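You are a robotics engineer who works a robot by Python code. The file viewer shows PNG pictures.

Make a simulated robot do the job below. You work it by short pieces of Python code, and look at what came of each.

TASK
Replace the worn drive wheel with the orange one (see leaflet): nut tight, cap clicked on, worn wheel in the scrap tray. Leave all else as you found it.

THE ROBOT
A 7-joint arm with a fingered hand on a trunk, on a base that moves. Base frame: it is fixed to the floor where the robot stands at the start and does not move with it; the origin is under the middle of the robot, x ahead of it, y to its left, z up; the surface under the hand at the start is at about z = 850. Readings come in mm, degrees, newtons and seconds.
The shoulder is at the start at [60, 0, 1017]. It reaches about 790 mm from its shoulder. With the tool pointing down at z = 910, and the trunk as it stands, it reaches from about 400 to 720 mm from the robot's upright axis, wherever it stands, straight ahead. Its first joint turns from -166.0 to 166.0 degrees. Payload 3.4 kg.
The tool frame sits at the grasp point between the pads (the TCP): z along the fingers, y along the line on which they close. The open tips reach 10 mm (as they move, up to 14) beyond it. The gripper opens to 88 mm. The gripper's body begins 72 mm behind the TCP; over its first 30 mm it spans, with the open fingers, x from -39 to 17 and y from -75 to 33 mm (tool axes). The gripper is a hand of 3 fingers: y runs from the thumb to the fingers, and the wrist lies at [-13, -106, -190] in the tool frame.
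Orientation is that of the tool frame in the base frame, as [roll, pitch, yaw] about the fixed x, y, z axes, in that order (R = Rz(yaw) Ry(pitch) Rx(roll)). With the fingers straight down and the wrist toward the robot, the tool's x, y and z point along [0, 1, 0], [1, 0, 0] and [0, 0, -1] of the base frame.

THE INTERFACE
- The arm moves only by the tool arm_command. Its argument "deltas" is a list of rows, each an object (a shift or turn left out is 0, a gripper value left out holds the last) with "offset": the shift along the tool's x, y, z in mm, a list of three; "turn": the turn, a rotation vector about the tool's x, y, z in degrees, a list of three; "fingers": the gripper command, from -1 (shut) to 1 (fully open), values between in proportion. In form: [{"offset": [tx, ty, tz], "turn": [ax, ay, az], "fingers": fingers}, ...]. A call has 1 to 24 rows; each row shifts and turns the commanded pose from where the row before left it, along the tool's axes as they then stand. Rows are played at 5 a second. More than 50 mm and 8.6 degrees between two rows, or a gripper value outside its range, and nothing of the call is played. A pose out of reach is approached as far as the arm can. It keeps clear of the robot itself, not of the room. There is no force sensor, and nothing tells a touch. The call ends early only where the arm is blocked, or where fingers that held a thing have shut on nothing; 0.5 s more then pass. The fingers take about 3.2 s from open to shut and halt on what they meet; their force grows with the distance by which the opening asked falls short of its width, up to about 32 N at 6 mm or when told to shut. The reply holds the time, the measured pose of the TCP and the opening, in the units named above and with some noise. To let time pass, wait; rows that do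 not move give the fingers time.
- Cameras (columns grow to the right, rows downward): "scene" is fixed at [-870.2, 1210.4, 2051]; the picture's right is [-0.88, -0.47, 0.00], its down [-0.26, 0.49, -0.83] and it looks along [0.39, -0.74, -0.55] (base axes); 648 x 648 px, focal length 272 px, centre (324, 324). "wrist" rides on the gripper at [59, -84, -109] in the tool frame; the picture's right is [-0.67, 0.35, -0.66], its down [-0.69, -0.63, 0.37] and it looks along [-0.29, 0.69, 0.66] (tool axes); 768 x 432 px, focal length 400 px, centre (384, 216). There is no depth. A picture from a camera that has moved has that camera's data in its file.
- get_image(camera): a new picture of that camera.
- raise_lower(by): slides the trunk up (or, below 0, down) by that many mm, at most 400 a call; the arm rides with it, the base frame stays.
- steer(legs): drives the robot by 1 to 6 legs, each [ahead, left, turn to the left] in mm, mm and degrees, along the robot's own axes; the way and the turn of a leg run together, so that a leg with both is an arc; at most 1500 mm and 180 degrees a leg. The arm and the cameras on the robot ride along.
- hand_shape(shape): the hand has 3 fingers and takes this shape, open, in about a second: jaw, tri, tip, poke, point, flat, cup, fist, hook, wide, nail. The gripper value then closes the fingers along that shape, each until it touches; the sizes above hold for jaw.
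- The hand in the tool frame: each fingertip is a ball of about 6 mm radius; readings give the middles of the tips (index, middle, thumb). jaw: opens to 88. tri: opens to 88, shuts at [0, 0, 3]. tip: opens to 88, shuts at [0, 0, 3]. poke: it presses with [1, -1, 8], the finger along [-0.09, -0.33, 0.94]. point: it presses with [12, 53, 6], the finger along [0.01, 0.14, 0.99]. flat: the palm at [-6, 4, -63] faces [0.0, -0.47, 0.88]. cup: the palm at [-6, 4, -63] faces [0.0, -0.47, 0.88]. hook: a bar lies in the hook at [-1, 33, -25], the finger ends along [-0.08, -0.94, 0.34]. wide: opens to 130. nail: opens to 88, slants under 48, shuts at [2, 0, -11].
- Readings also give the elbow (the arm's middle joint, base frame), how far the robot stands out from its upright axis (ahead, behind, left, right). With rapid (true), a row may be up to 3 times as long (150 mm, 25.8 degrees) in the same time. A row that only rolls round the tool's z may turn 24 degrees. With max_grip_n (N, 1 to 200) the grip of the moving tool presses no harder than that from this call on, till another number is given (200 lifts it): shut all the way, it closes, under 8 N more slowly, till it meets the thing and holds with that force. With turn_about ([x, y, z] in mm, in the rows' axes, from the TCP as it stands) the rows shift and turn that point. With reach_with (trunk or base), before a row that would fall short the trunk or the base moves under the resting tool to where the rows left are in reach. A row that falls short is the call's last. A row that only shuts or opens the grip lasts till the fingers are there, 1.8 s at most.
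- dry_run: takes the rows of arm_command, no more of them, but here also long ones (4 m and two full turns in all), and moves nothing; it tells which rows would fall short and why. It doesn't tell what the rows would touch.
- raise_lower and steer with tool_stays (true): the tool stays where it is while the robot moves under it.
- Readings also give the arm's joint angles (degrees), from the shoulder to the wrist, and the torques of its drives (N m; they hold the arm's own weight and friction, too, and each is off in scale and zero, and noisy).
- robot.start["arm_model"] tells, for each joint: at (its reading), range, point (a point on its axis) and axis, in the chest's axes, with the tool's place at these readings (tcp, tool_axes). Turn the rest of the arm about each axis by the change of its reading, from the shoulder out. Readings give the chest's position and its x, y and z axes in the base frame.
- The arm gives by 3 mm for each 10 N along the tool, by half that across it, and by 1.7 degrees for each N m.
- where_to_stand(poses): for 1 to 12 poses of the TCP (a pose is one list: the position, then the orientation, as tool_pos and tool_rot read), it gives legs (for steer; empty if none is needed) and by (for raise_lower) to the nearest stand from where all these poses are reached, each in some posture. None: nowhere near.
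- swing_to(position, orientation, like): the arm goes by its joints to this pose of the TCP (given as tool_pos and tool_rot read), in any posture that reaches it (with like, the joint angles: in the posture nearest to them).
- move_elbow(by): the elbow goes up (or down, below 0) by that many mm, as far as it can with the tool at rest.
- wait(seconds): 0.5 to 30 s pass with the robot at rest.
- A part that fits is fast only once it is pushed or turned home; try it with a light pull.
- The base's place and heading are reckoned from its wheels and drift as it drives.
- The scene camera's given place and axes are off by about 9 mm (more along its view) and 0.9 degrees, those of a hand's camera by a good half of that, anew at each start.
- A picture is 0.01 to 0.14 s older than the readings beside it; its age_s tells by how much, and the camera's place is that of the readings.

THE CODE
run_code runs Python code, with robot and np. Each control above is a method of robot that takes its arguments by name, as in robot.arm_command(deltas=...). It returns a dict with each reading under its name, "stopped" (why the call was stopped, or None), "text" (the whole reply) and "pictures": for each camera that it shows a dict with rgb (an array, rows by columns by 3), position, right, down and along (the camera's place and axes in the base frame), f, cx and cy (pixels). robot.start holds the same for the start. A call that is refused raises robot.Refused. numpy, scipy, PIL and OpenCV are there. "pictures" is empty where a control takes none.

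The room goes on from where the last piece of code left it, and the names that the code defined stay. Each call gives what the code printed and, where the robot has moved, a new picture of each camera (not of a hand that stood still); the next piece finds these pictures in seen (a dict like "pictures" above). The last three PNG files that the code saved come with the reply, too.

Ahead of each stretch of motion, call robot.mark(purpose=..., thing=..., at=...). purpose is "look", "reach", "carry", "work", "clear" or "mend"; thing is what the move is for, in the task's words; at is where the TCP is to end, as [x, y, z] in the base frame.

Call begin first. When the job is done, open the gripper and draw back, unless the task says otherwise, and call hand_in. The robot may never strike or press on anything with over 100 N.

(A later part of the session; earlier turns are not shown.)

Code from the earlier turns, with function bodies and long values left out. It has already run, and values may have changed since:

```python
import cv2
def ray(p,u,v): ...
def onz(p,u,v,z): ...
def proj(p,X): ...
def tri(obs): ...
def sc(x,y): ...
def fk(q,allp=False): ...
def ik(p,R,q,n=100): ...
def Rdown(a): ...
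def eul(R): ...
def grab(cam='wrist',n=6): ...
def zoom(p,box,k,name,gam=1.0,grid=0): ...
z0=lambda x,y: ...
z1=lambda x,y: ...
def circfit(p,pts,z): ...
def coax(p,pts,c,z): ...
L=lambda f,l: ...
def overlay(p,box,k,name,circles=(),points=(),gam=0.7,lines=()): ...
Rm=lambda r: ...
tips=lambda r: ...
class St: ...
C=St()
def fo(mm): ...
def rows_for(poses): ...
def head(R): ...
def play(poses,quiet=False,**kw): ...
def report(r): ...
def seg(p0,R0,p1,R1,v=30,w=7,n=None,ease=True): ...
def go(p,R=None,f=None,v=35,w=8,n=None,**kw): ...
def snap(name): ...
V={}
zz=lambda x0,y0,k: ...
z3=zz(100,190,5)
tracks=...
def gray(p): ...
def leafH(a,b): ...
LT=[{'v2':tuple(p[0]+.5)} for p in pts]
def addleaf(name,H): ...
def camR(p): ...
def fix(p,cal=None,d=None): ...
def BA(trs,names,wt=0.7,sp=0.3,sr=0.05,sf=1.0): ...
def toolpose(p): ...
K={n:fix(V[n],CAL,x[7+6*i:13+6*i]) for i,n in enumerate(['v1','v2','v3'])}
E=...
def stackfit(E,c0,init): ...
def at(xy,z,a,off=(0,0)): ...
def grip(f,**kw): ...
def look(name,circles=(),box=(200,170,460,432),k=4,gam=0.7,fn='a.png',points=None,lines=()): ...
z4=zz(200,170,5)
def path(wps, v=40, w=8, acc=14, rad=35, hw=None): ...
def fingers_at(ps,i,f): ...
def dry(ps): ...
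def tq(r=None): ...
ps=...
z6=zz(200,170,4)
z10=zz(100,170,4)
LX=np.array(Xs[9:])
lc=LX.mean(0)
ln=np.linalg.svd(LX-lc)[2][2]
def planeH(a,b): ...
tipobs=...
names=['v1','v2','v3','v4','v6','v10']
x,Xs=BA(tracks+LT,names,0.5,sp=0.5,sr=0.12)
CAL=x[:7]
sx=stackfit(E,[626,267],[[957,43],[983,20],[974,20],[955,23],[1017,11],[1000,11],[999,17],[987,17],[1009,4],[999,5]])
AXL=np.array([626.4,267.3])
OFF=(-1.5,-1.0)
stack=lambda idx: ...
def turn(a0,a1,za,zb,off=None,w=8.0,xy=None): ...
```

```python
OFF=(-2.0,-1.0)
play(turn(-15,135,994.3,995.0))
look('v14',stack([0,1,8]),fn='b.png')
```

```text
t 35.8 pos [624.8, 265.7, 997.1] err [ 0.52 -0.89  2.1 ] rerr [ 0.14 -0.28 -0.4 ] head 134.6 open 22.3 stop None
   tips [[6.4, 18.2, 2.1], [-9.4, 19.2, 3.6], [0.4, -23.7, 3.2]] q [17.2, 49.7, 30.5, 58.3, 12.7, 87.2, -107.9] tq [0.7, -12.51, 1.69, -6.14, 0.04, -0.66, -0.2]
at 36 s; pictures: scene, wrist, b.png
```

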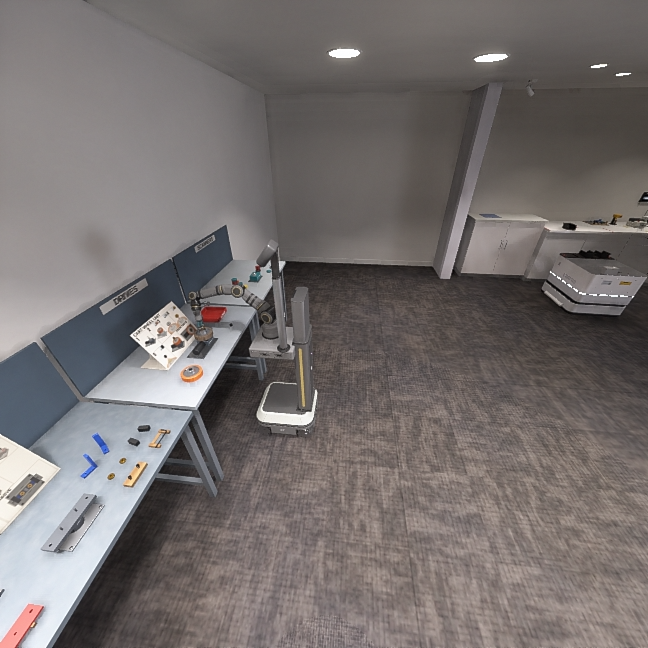

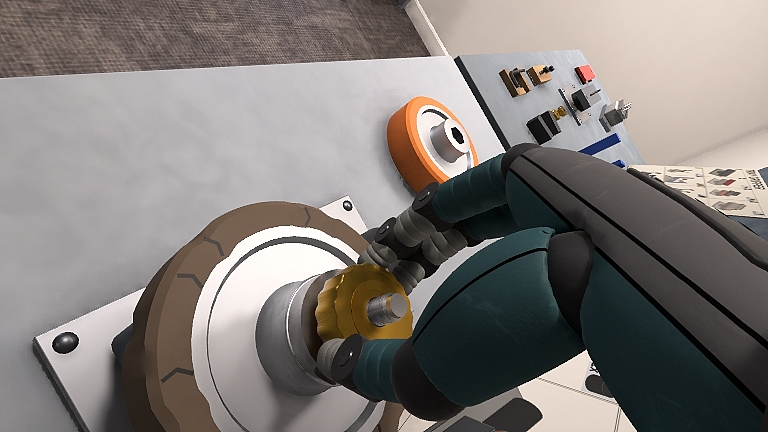

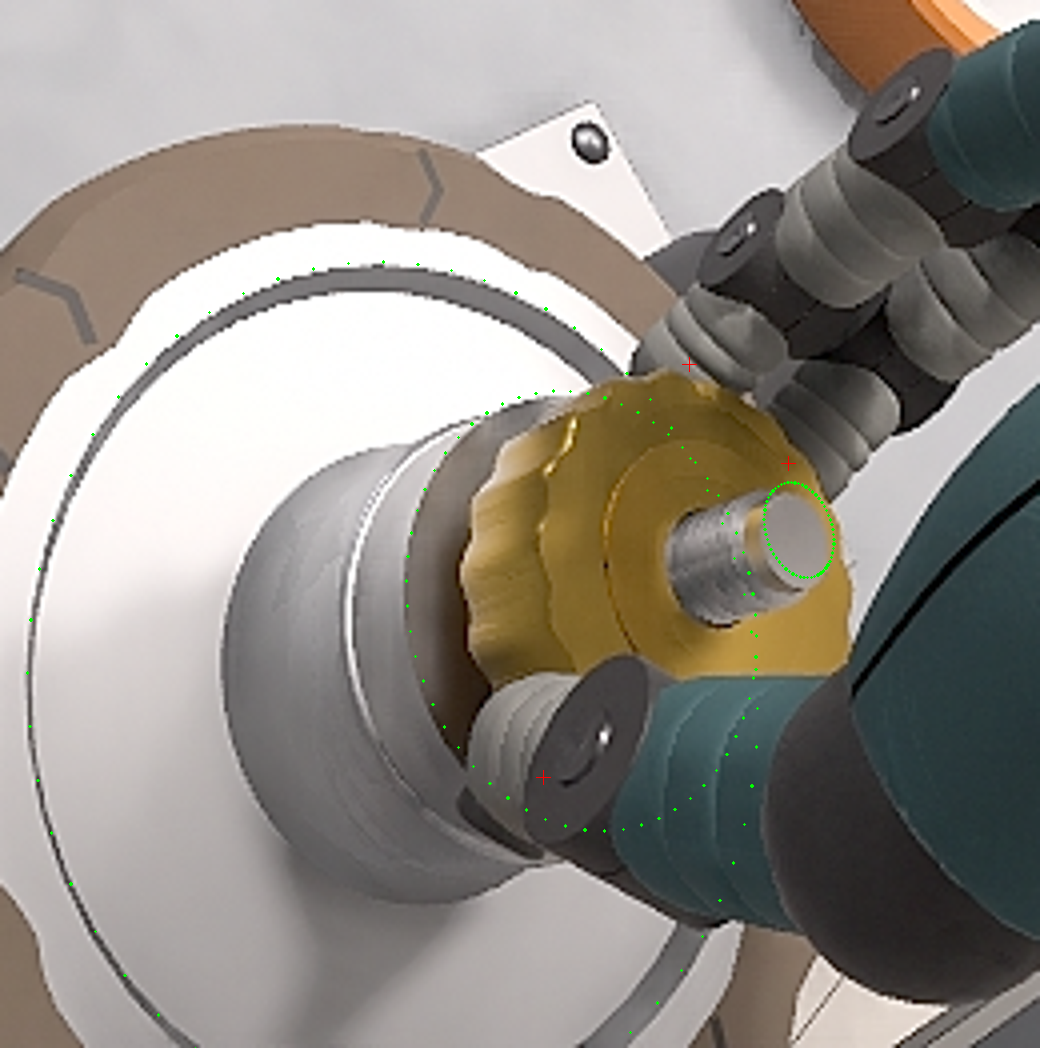

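```python
def swingback(a1,z,off=None,w=15):
    off=OFF if off is None else off
    a0=C.h;sg=np.sign(a1-a0);mid=np.r_[AXL,z]
    n=int(np.ceil((abs(a1-a0)-20)/w))
    ps=[[mid,Rdown(a0+sg*7),None]]+[[mid,Rdown(a),None] for a in np.linspace(a0+sg*7,a1-sg*11,n+1)[1:]]
    ps+=[[(mid+at(AXL,z,a1,off))/2,Rdown(a1-sg*3),None],[at(AXL,z,a1,off),Rdown(a1),None]]
    C.h=a1;return ps
_rf=rows_for
def rows_for(poses):
    rows=_rf(poses)
    for d in rows:
        d['offset']=[0.0 if abs(v)<1e-6 else v for v in d['offset']];d['turn']=[0.0 if abs(v)<1e-6 else v for v in d['turn']]
    return rows
grip(fo(54));look('v15',stack([0,1,8]),fn='c.png')
ps=swingback(-78,994.5);dry(ps+turn(-78,142,994.5,998))
play(ps)
look('v16',stack([0,1,8]),fn='a.png')
```

```text
t 38.0 pos [624.6, 265.1, 995.1] err [ 0.32 -1.49  0.1 ] rerr [ 0.    0.14 -0.1 ] head 134.9 open 53.5 stop None
   tips [[5.2, 32.6, 3.5], [-8.7, 32.0, 2.7], [0.5, -33.3, 2.1]] q [16.9, 50.4, 30.3, 57.2, 12.6, 88.0, -107.7] tq [-0.21, -12.12, 2.17, -4.52, 0.39, 0.11, 0.04]
every row is in reach
fingertips at the last pose, as now bent (base frame): [[596.0, 282.0, 996.0], [605.0, 293.0, 996.0], [652.0, 245.0, 997.0]]
t 41.8 pos [628.7, 265.9, 995.4] err [ 0.14 -0.84  0.9 ] rerr [-0.1  -0.02  0.2 ] head -77.8 open 53.5 stop None
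   tips [[5.2, 32.6, 3.5], [-8.7, 32.0, 2.7], [0.5, -33.3, 2.1]] q [-37.5, 48.7, -30.5, 60.3, -11.2, 91.4, 115.0] tq [0.48, -11.9, -2.48, -4.72, -0.34, 0.26, 0.04]
at 42 s; pictures: scene, wrist, c.png, a.png
```

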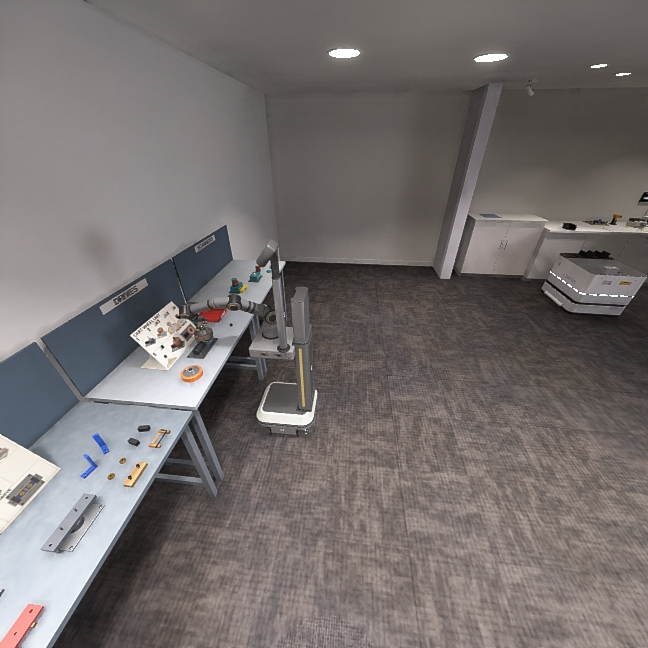

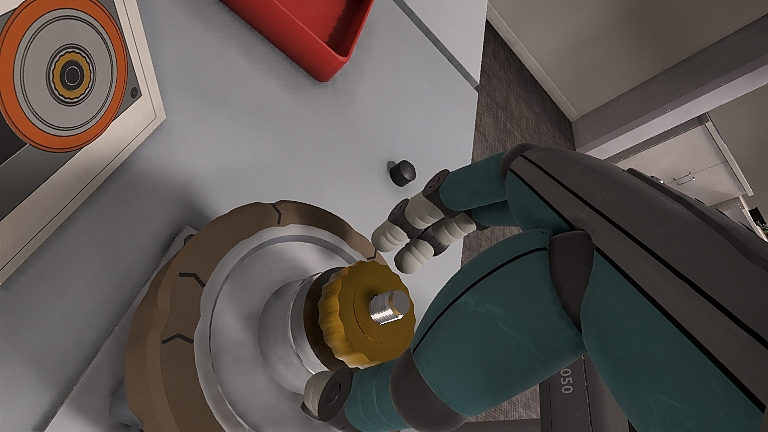

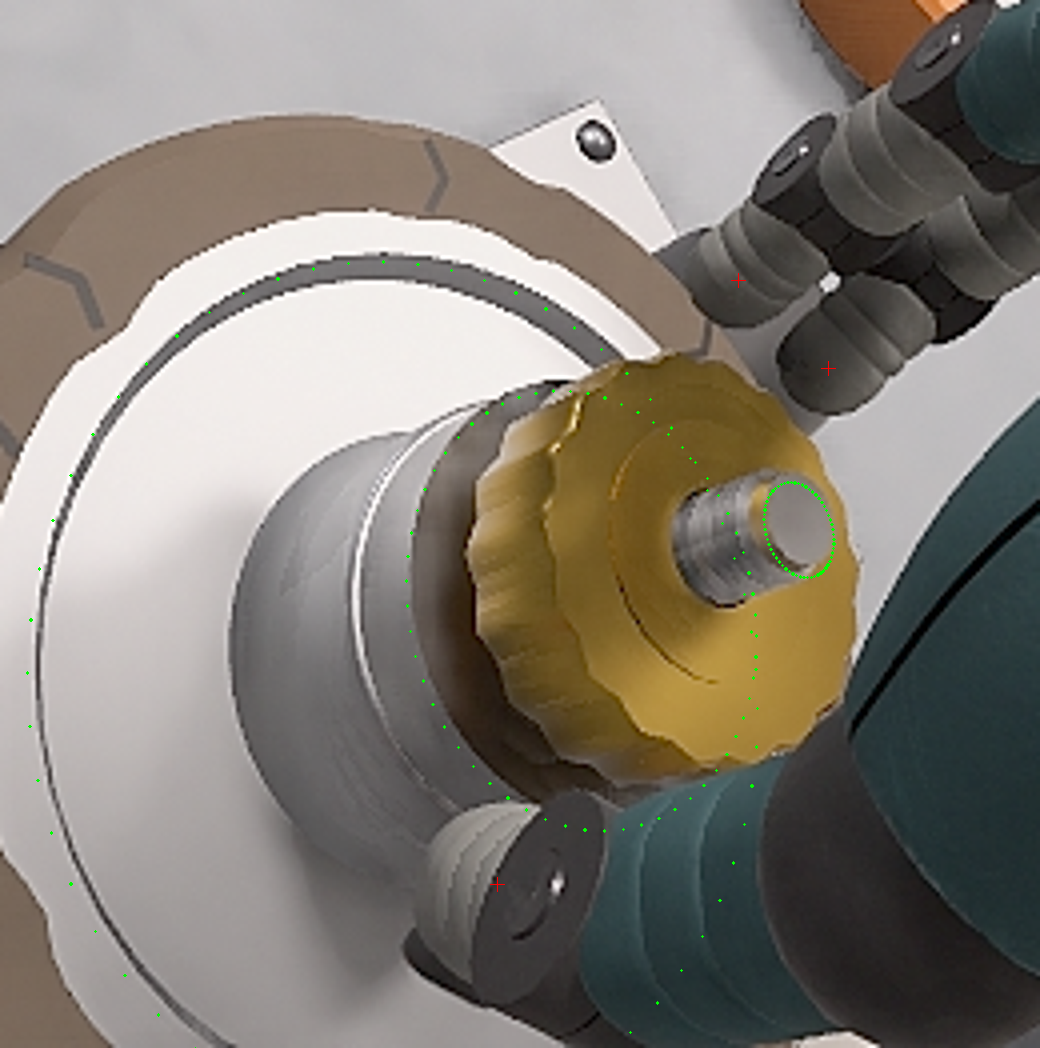

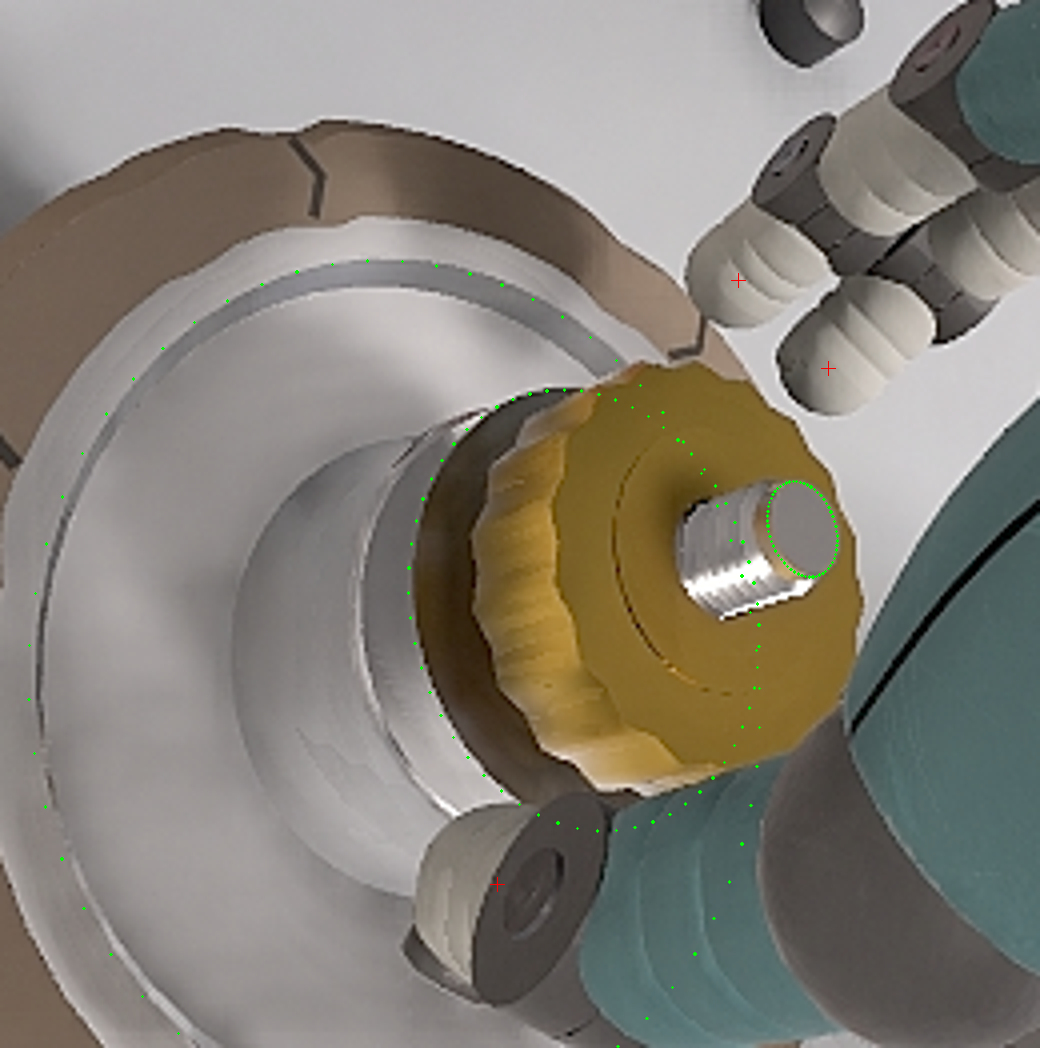

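```python
grip(-1)
play(turn(-78,142,994.5,998.0))
look('v17',stack([0,1,8]),fn='a.png')
```

```text
t 43.6 pos [630.4, 266.3, 994.0] err [ 1.84 -0.44 -0.5 ] rerr [-0.17 -0.14  0.2 ] head -77.8 open 23.4 stop None
   tips [[5.3, 19.2, 2.2], [-9.4, 19.4, 3.6], [0.9, -22.3, 2.5]] q [-37.5, 48.7, -30.5, 60.2, -11.2, 91.4, 115.0] tq [-0.48, -12.17, -1.45, -4.08, 0.02, 0.56, -0.09]
t 49.0 pos [622.9, 266.3, 996.8] err [-1.3  -1.39 -0.64] rerr [-0.07 -0.12 -0.04] head 106.6 open 23.6 stop None
   tips [[5.3, 19.2, 2.2], [-10.3, 19.6, 3.4], [-0.7, -22.0, 1.5]] q [22.9, 36.7, 29.0, 79.2, 21.9, 64.7, -92.3] tq [0.06, -11.89, 2.27, -7.22, 0.66, -1.08, -0.21]
t 50.6 pos [623.9, 264.7, 995.4] err [-0.48 -1.64 -2.6 ] rerr [-0.26 -0.17 -0.3 ] head 141.7 open 23.6 stop None
   tips [[5.3, 19.2, 2.2], [-9.8, 20.1, 2.8], [-0.7, -22.0, 1.5]] q [15.1, 53.2, 31.1, 52.1, 9.6, 93.4, -111.5] tq [-0.97, -14.57, 3.18, -6.59, 0.98, -0.62, -0.2]
at 51 s; pictures: scene, wrist, a.png
```

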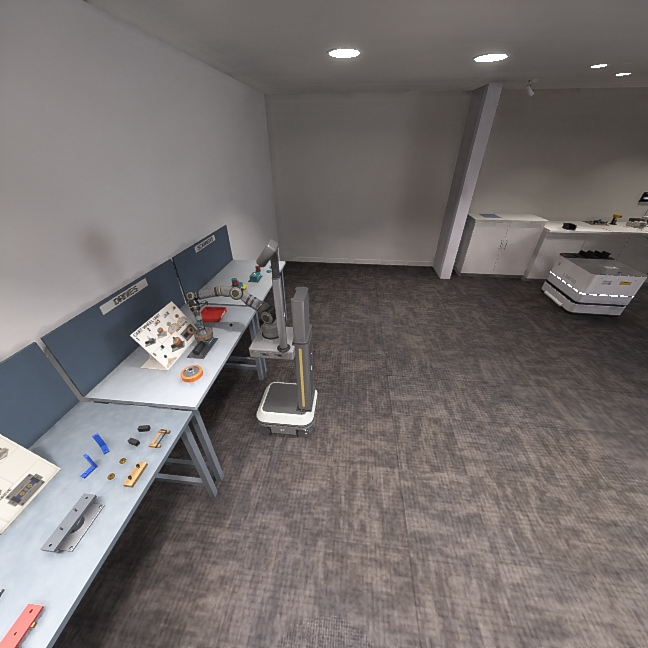

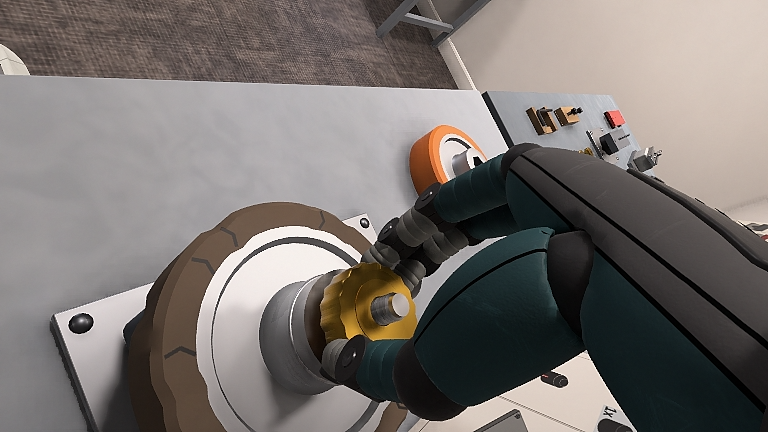

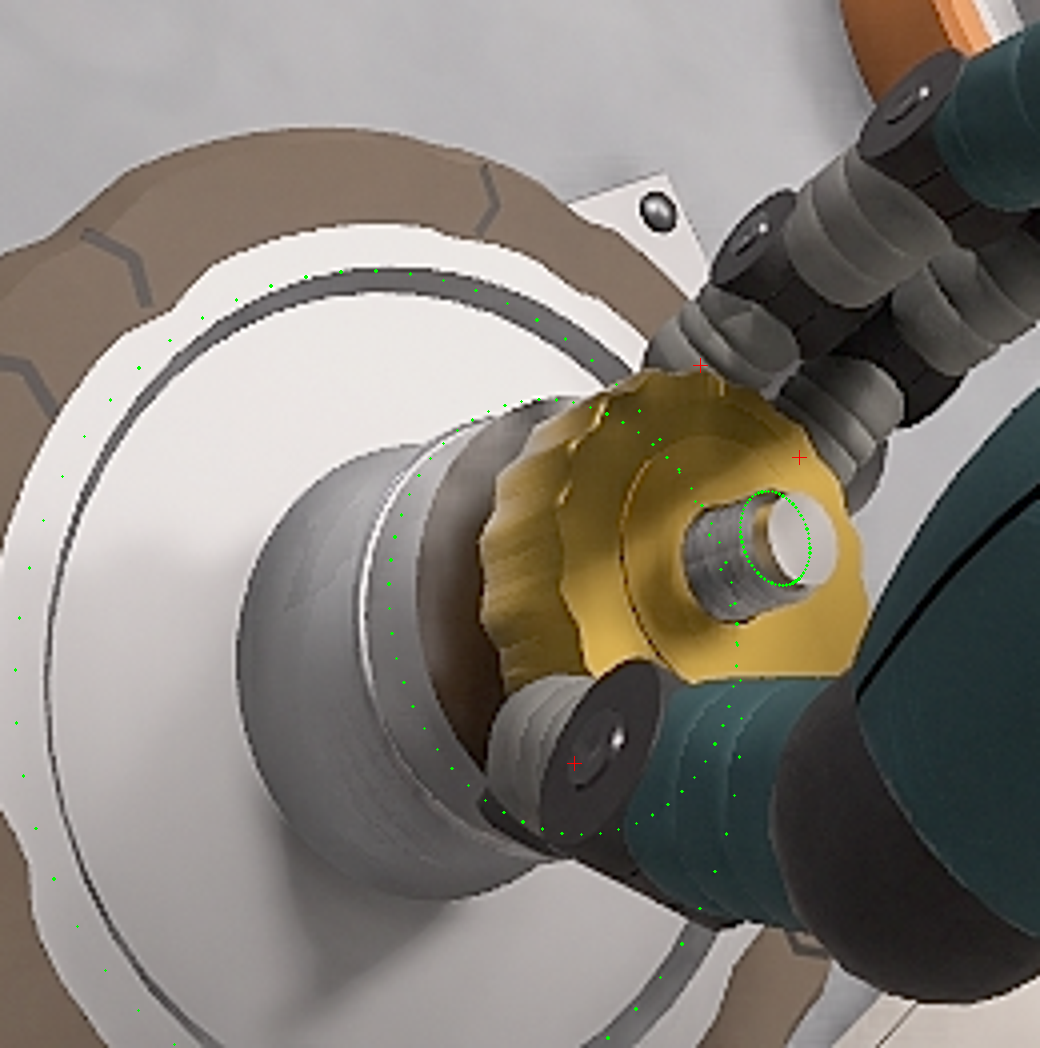

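```python
def stroke(a1,dz0,dz1,w=12,off=None,**kw):
    off=OFF if off is None else off
    a0=C.h;sg=np.sign(a1-a0);tot=abs(a1-a0);n=int(np.ceil((tot-24)/w))
    st=[4,8]+[(tot-24)/n]*n+[8,4];dz=[dz0/2]*2+[0]*n+[dz1/2]*2
    rows=[dict(offset=[0,0,-float(d)],turn=[0,0,-float(sg*a)]) for a,d in zip(st,dz)]
    piv=C.p+C.R@np.r_[off,0]
    r=robot.arm_command(deltas=rows,turn_about=[off[0],off[1],0],**kw)
    C.h=a1;C.R=Rdown(a1);C.p=at(piv[:2],piv[2]+dz0+dz1,a1,off);C.last=r;report(r)
    if r['stopped']: raise RuntimeError(r['text'])
    return r
OFF=(-2.0,-0.5)
grip(fo(52));play(swingback(-78,995.2));grip(-1)
stroke(142,2.0,1.2)
look('v18',stack([0,1,8]),fn='a.png')
```

```text
t 51.9 pos [624.2, 266.2, 997.9] err [-0.18 -0.14 -0.1 ] rerr [-0.12 -0.16 -0.3 ] head 141.7 open 51.1 stop None
   tips [[5.3, 32.2, 2.4], [-8.7, 31.5, 3.2], [-0.6, -34.3, 1.8]] q [14.8, 53.4, 31.1, 51.4, 9.5, 93.8, -111.4] tq [0.08, -12.9, 2.02, -4.4, 0.39, 0.19, 0.02]
t 56.1 pos [628.2, 265.9, 994.4] err [-0.26 -1.33 -0.8 ] rerr [-0.22  0.06  0.1 ] head -77.9 open 50.8 stop None
   tips [[5.3, 32.2, 2.4], [-8.7, 31.5, 3.2], [-0.6, -34.3, 1.8]] q [-38.4, 48.9, -31.9, 60.6, -10.2, 91.2, 114.7] tq [-0.04, -12.87, -2.35, -4.25, -0.43, 0.11, 0.01]
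t 58.8 pos [628.4, 268.2, 994.8] err [-0.06  0.97 -0.4 ] rerr [-0.12  0.08  0.1 ] head -77.9 open 26.9 stop None
   tips [[5.1, 19.9, 3.7], [-9.1, 20.7, 2.5], [-0.2, -21.7, 1.9]] q [-38.2, 49.0, -31.8, 60.4, -10.2, 91.3, 114.5] tq [1.19, -11.83, -2.86, -4.52, -0.77, -0.14, 0.04]
t 63.7 pos [627.4, 264.5, 996.7] err [ 2.63 -1.53 -1.7 ] rerr [-0.1  0.2 -0.2] head 141.8 open 23.8 stop None
   tips [[9.8, 19.1, 2.4], [-8.9, 22.6, 4.2], [-3.3, -20.2, 2.0]] q [14.3, 53.8, 29.7, 50.7, 10.5, 94.3, -112.0] tq [-0.56, -14.37, 2.71, -5.64, 0.65, 0.44, 0.03]
at 64 s; pictures: scene, wrist, a.png
```

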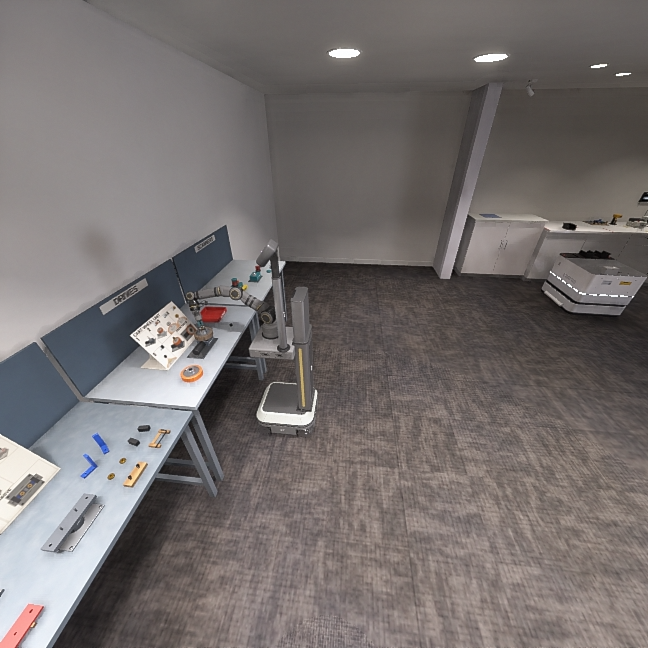

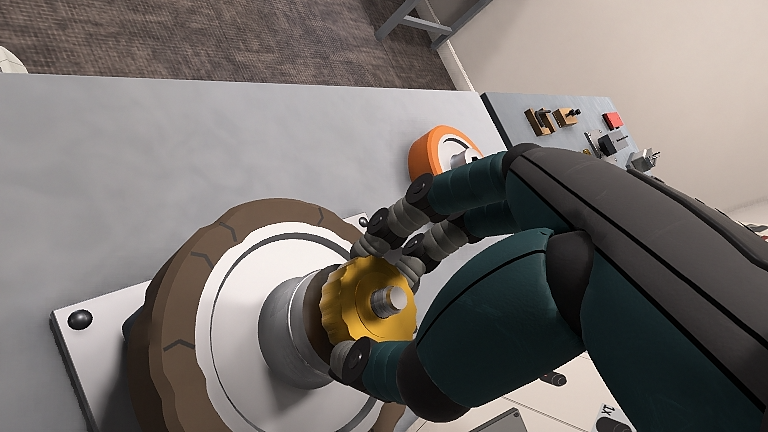

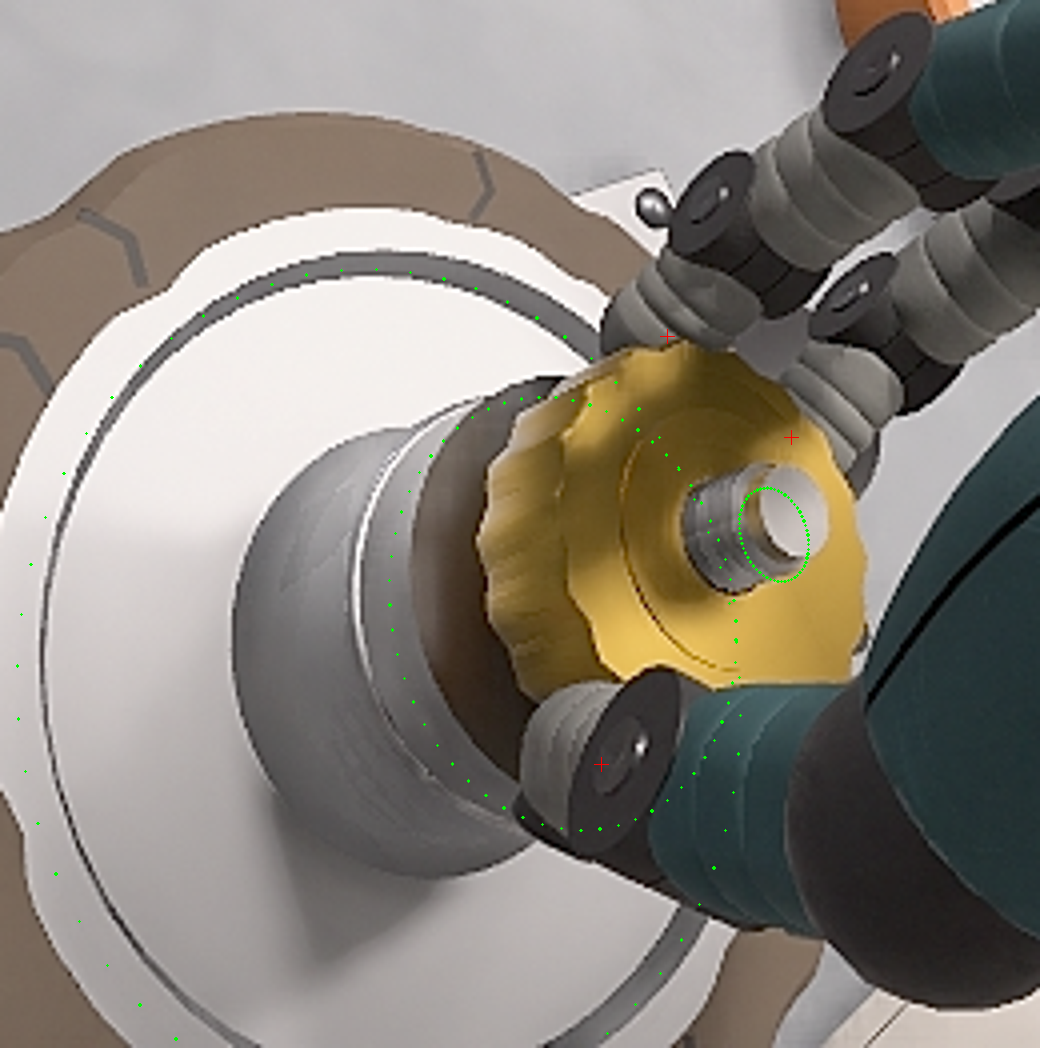

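```python
OFF=(-1.8,-0.5)
grip(fo(50));play(swingback(-78,996.2));grip(-1)
stroke(142,2.0,1.2,w=11)
look('v19',stack([0,1,8]),fn='a.png')
```

```text
t 65.6 pos [627.1, 263.5, 997.9] err [ 2.33 -2.53 -0.5 ] rerr [-0.16  0.12 -0.1 ] head 141.9 open 48.7 stop None
   tips [[4.3, 30.7, 2.1], [-8.8, 31.2, 3.0], [-0.1, -31.7, 1.3]] q [14.2, 53.7, 29.7, 50.5, 10.5, 94.6, -111.9] tq [-0.29, -12.71, 1.88, -4.72, 0.38, 0.29, 0.05]
t 69.7 pos [629.6, 267.0, 996.3] err [ 1.34 -0.19  0.1 ] rerr [-0.08 -0.12 -0.1 ] head -78.1 open 48.7 stop None
   tips [[4.3, 30.7, 2.1], [-8.8, 31.2, 3.0], [-0.1, -31.7, 1.3]] q [-37.7, 48.6, -30.7, 60.4, -11.0, 91.5, 115.1] tq [-0.38, -12.85, -2.14, -4.33, -0.38, 0.08, 0.07]
t 71.6 pos [629.3, 268.0, 996.2] err [1.04 0.81 0.  ] rerr [ 0.04 -0.2  -0.  ] head -78.0 open 23.6 stop None
   tips [[13.5, 16.0, 2.3], [-9.2, 21.0, 2.4], [-0.3, -20.6, 2.3]] q [-37.7, 48.6, -30.7, 60.4, -11.0, 91.4, 115.1] tq [0.48, -11.44, -1.88, -3.37, -0.34, 1.47, -0.11]
t 76.7 pos [623.9, 264.6, 997.5] err [-1.   -1.59 -1.9 ] rerr [-0.3   0.11 -0.3 ] head 141.7 open 24.0 stop None
   tips [[6.1, 18.0, 2.7], [-8.7, 19.9, 2.3], [9.5, -18.2, 1.3]] q [14.5, 53.1, 29.9, 51.9, 10.5, 93.8, -111.8] tq [-0.55, -15.26, 3.23, -7.53, 1.02, -1.05, -0.21]
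at 77 s; pictures: scene, wrist, a.png
```

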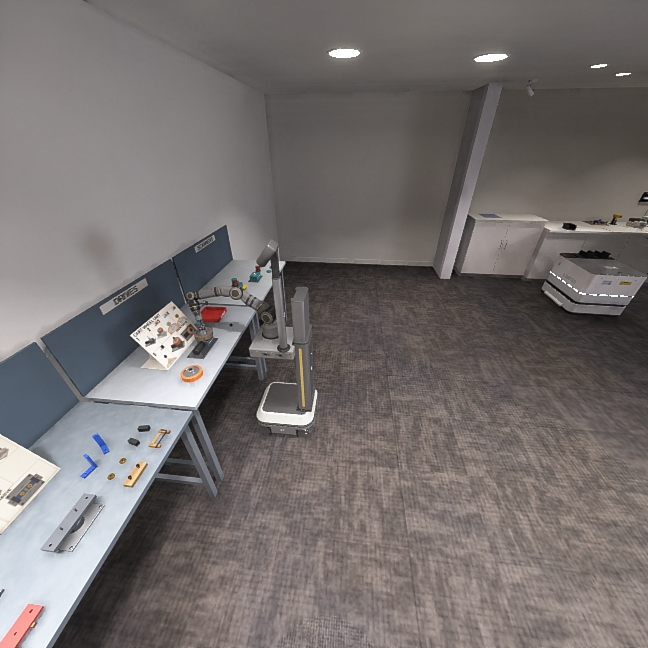

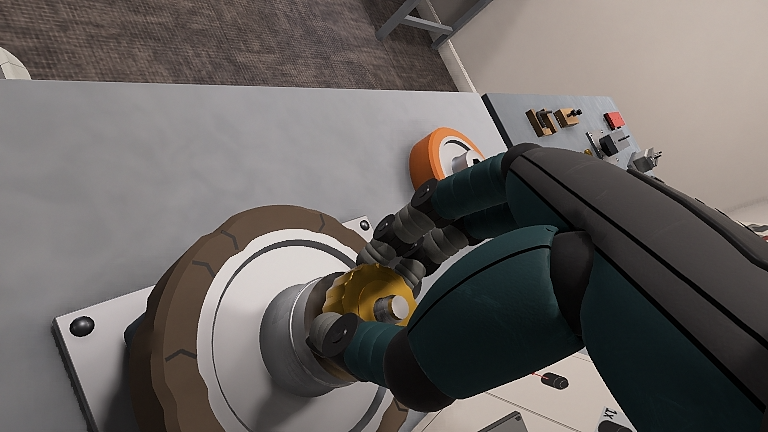

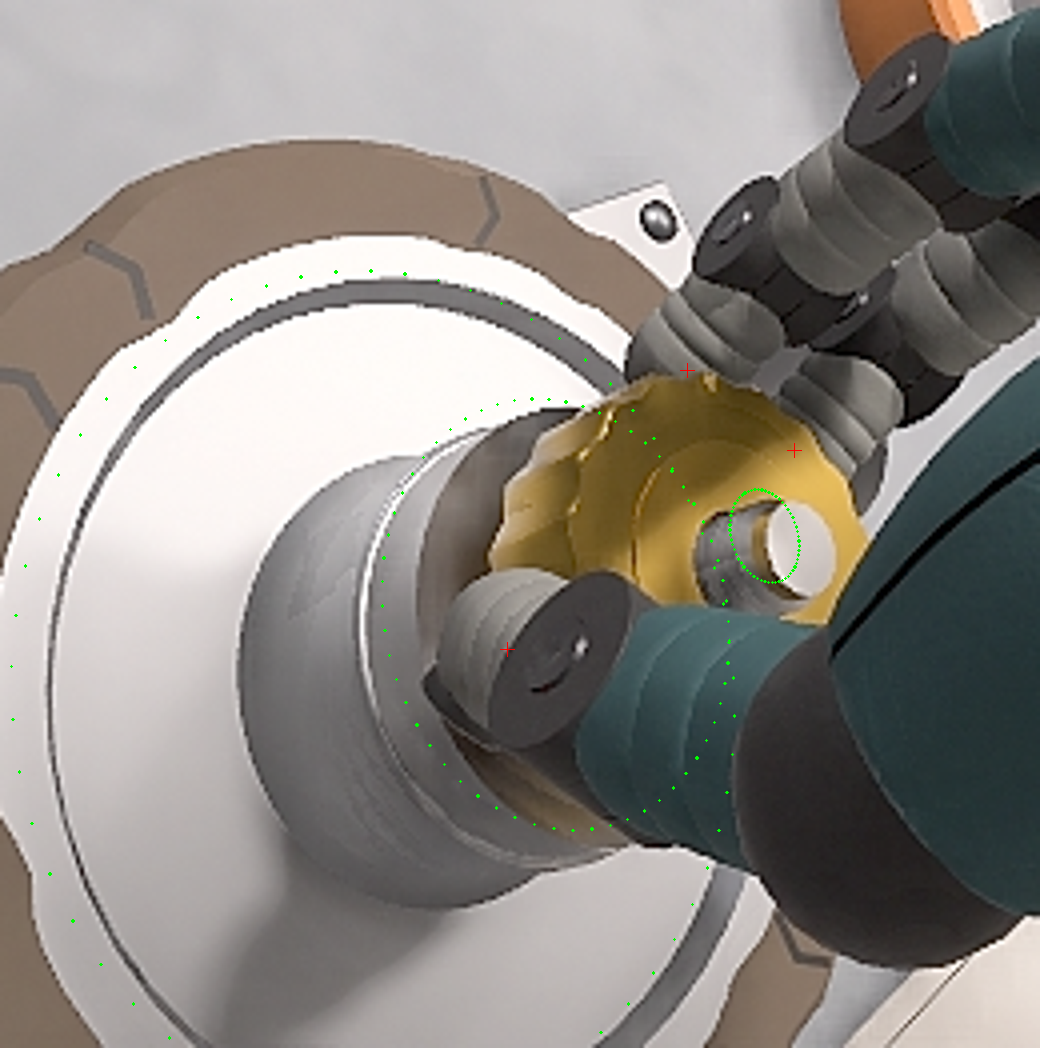

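```python
grip(fo(50));play(swingback(-78,997.2));grip(-1,max_grip_n=15)
stroke(142,2.0,1.2,w=11)
look('v20',stack([0,1,8]),fn='a.png')
```

```text
t 78.0 pos [624.9, 265.5, 998.6] err [ 0.   -0.69 -0.8 ] rerr [-0.4  -0.19 -0.3 ] head 141.7 open 49.5 stop None
   tips [[6.3, 30.3, 2.9], [-9.3, 30.7, 2.8], [0.8, -32.9, 1.7]] q [14.2, 53.3, 29.9, 51.1, 10.4, 94.1, -111.7] tq [0.08, -13.19, 2.07, -4.41, 0.37, 0.2, 0.0]
t 82.0 pos [628.6, 266.9, 995.7] err [ 0.34 -0.29 -1.5 ] rerr [ 0.02 -0.1  -0.1 ] head -78.1 open 49.5 stop None
   tips [[6.3, 30.3, 2.9], [-9.3, 30.7, 2.8], [1.4, -31.6, 2.2]] q [-38.2, 49.0, -31.9, 60.0, -10.1, 91.7, 114.7] tq [-0.34, -12.33, -1.98, -4.14, -0.35, 0.22, 0.06]
t 83.6 pos [628.6, 267.1, 995.4] err [ 0.34 -0.09 -1.8 ] rerr [ 0.02 -0.1   0.  ] head -78.0 open 31.2 stop None
   tips [[5.3, 21.3, 2.7], [-10.6, 22.4, 2.5], [0.0, -22.6, 2.9]] q [-38.2, 48.9, -31.9, 60.1, -10.1, 91.6, 114.6] tq [-0.28, -12.85, -2.07, -4.25, -0.3, 0.25, 0.0]
t 88.8 pos [625.3, 265.0, 998.0] err [ 0.4  -1.19 -2.4 ] rerr [ 0.16 -0.12  0.1 ] head 142.1 open 27.9 stop None
   tips [[5.9, 21.8, 3.8], [-9.1, 21.1, 3.6], [0.0, -22.6, 2.9]] q [13.8, 53.2, 28.6, 50.8, 11.7, 94.4, -112.6] tq [-0.26, -15.42, 2.82, -6.51, 0.93, 0.07, -0.02]
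at 89 s; pictures: scene, wrist, a.png
```

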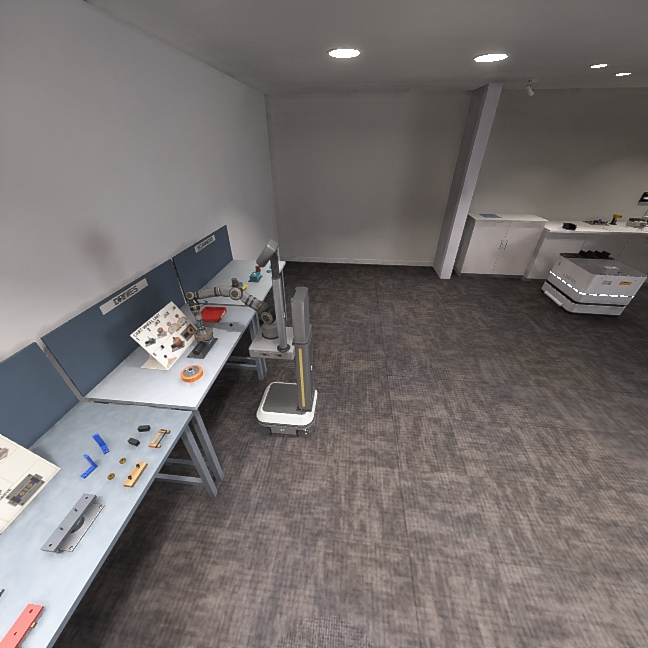

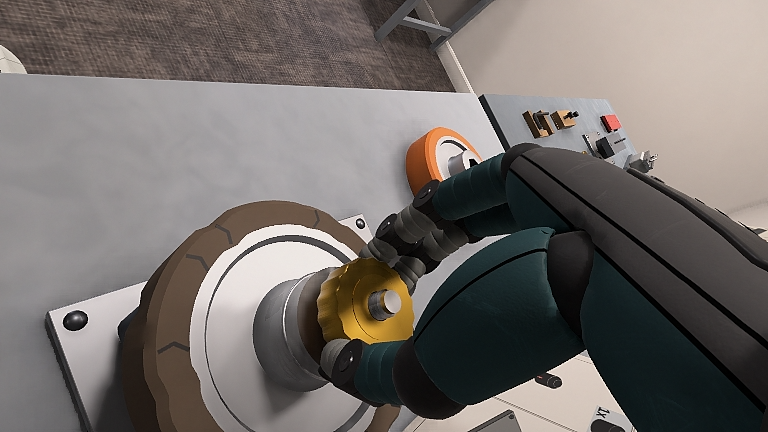

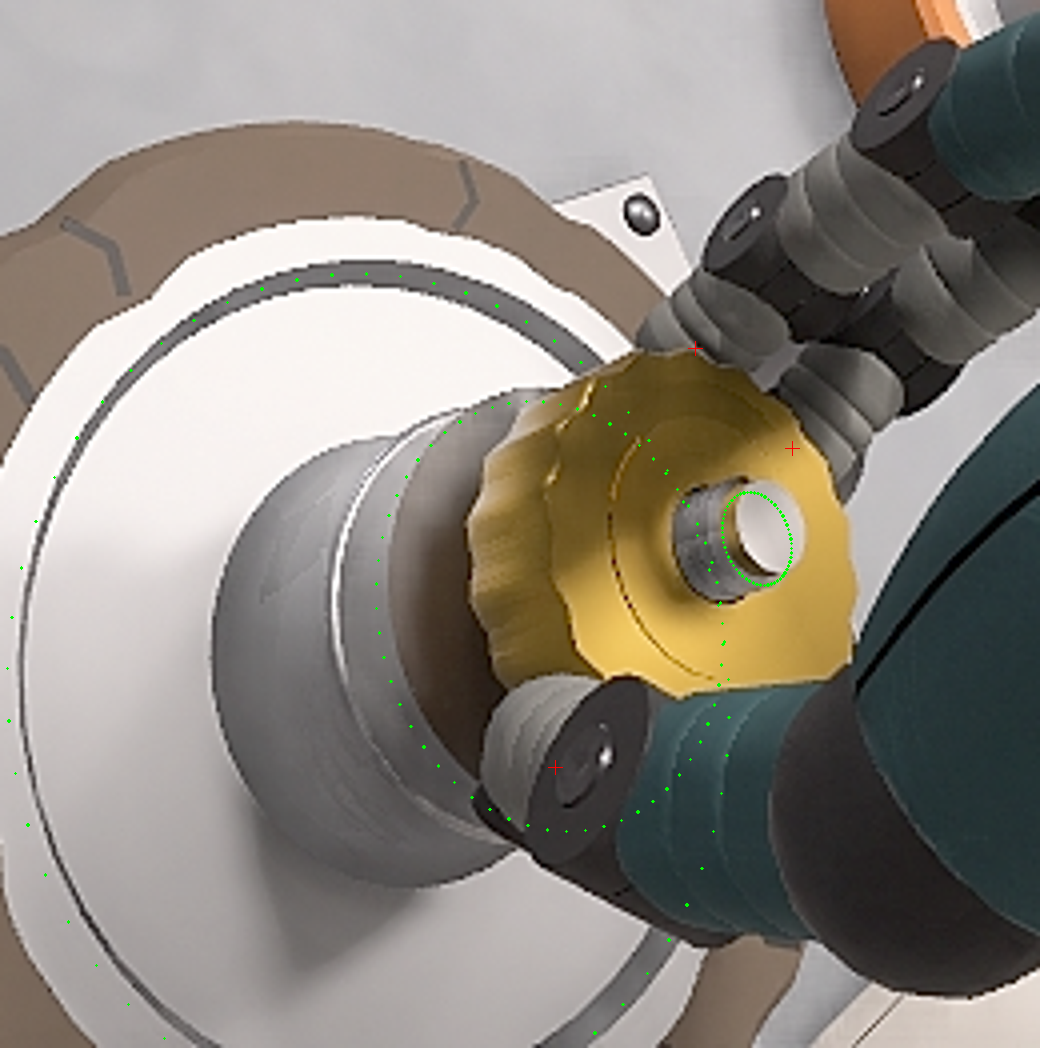

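```python
for lo,hi in((-100,160),(-110,170)):
    dry([[at(AXL,999,a,OFF),Rdown(a),None] for a in list(np.linspace(142,lo,12))+list(np.linspace(lo,hi,12))])
q=np.array(C.last['joint angles']);ch=np.array(C.last['chest position']);CA=np.array(C.last['chest axes']).T
for seq in (range(142,175,6),range(142,-115,-6)):
  q=np.array(C.last['joint angles'])
  for a in seq:
    q,ok=ik(CA.T@(at(AXL,1003,a,OFF)-ch),CA.T@Rdown(a),q)
    if a>145 or a<-85: print(a,ok,q)
```

```text
every row is in reach
fingertips at the last pose, as now bent (base frame): [[604.0, 266.0, 995.0], [609.0, 280.0, 996.0], [646.0, 257.0, 997.0]]
would fall short: row 12, 13, 24 (row 12: joint 6 at its end (1 is at the shoulder); short by 2.0 mm and 4.0 degrees; no clear posture reaches the last pose from here; it does with the base 100.0 mm ahead and 0.0 to the left; it does with the tool turned by [9.0, -12.0, 0.0] degrees about the base axes; with reach_with the robot looks for a place from which the rows are in reach)
fingertips at the last pose, as now bent (base frame): [[605.0, 262.0, 995.0], [607.0, 277.0, 996.0], [648.0, 261.0, 997.0]]
148 True [  12.62   56.97   32.27   44.43    6.62  100.01 -114.58]
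154 True [  10.4    60.73   33.8    37.7     3.03  105.65 -118.07]
160 True [   7.23   65.04   34.7    29.27   -0.45  112.03 -122.11]
166 False [   2.39   71.09   35.44   15.96   -4.81  115.   -126.92]
172 False [   1.47   71.15   36.12   15.96   -8.04  115.   -132.03]
-86 True [-36.77  53.23 -34.87  52.48  -4.86  98.95 118.28]
-92 True [-35.06  56.7  -36.75  46.76  -0.82 104.07 121.71]
-98 True [-32.7   60.24 -38.14  40.4    3.14 109.44 125.69]
-104 False [-29.9   64.32 -40.37  32.81   8.23 115.   130.  ]
-110 False [-21.28  71.85 -30.88  13.49   5.47 115.   138.04]
at 89 s; pictures: scene, wrist
```

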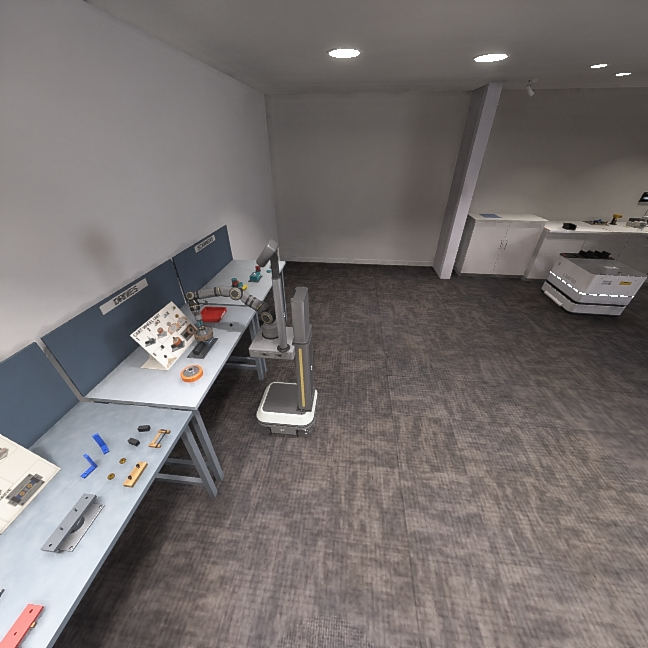

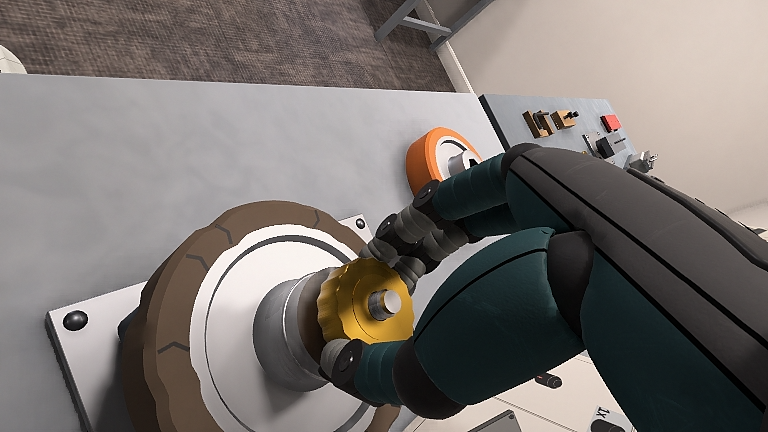

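```python
TOT=1085
def unscrew():
    global TOT
    grip(fo(50),quiet=True);play(swingback(-90,994+TOT/240),quiet=True);grip(-1,quiet=True)
    stroke(150,2.0,1.2,w=11);TOT+=240
unscrew()
look('v21',stack([0,1,8]),fn='a.png')
```

```text
t 101.3 pos [625.9, 264.8, 998.6] err [ 0.83 -1.19 -3.12] rerr [ 0.07 -0.27 -0.3 ] head 149.7 open 28.9 stop None
   tips [[5.7, 19.8, 2.3], [-8.6, 20.3, 4.5], [0.3, -22.3, 2.0]] q [10.4, 57.0, 27.3, 43.3, 9.6, 101.2, -117.5] tq [0.11, -15.51, 1.97, -6.77, 0.57, -0.25, -0.15]
at 101 s; pictures: scene, wrist, a.png
```

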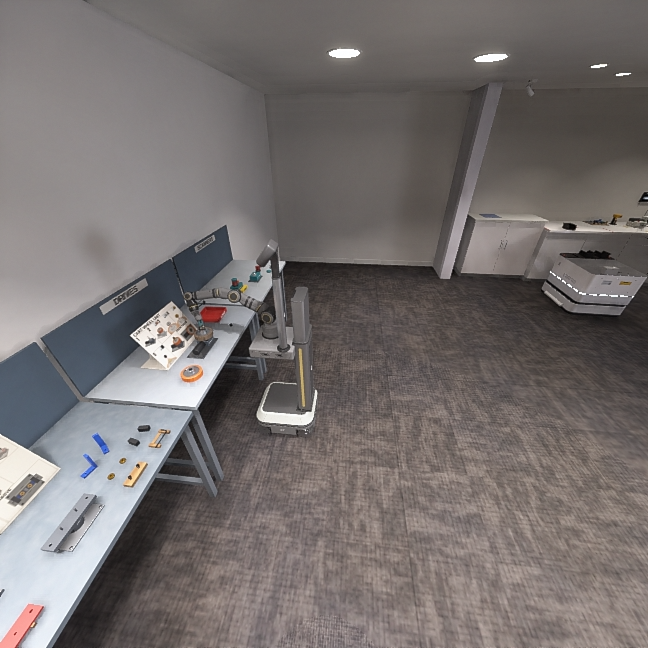

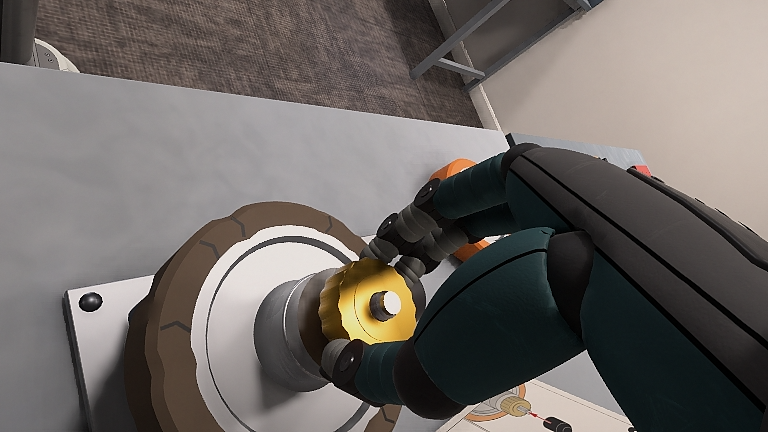

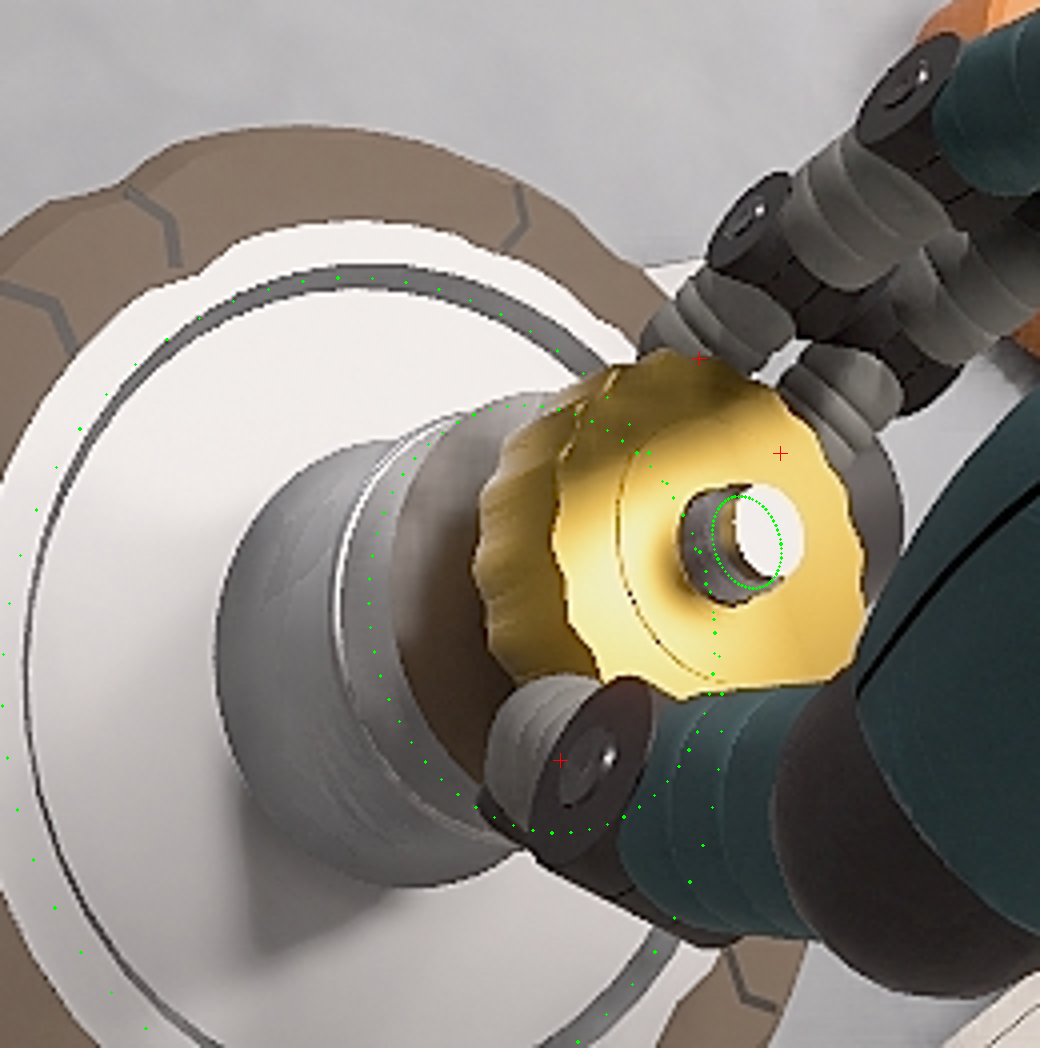

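```python
def freed(): t=tq();return (t[1]+t[3])>-19.5
for i in range(3):
    unscrew();look('u%d'%TOT,stack([0,1,8]),fn='a.png')
    if freed(): print('free?');break
print(TOT)
```

```text
t 113.9 pos [626.0, 263.7, 1002.2] err [ 0.93 -2.29 -0.52] rerr [-0.05 -0.09 -0.1 ] head 149.9 open 29.0 stop None
   tips [[5.0, 20.1, 2.5], [-9.5, 21.2, 3.3], [1.0, -22.1, 3.2]] q [10.2, 57.6, 27.8, 41.9, 9.2, 102.2, -117.1] tq [-0.22, -13.79, 1.8, -5.3, 0.37, -0.07, -0.04]
free?
1565
at 114 s; pictures: scene, wrist, a.png
```

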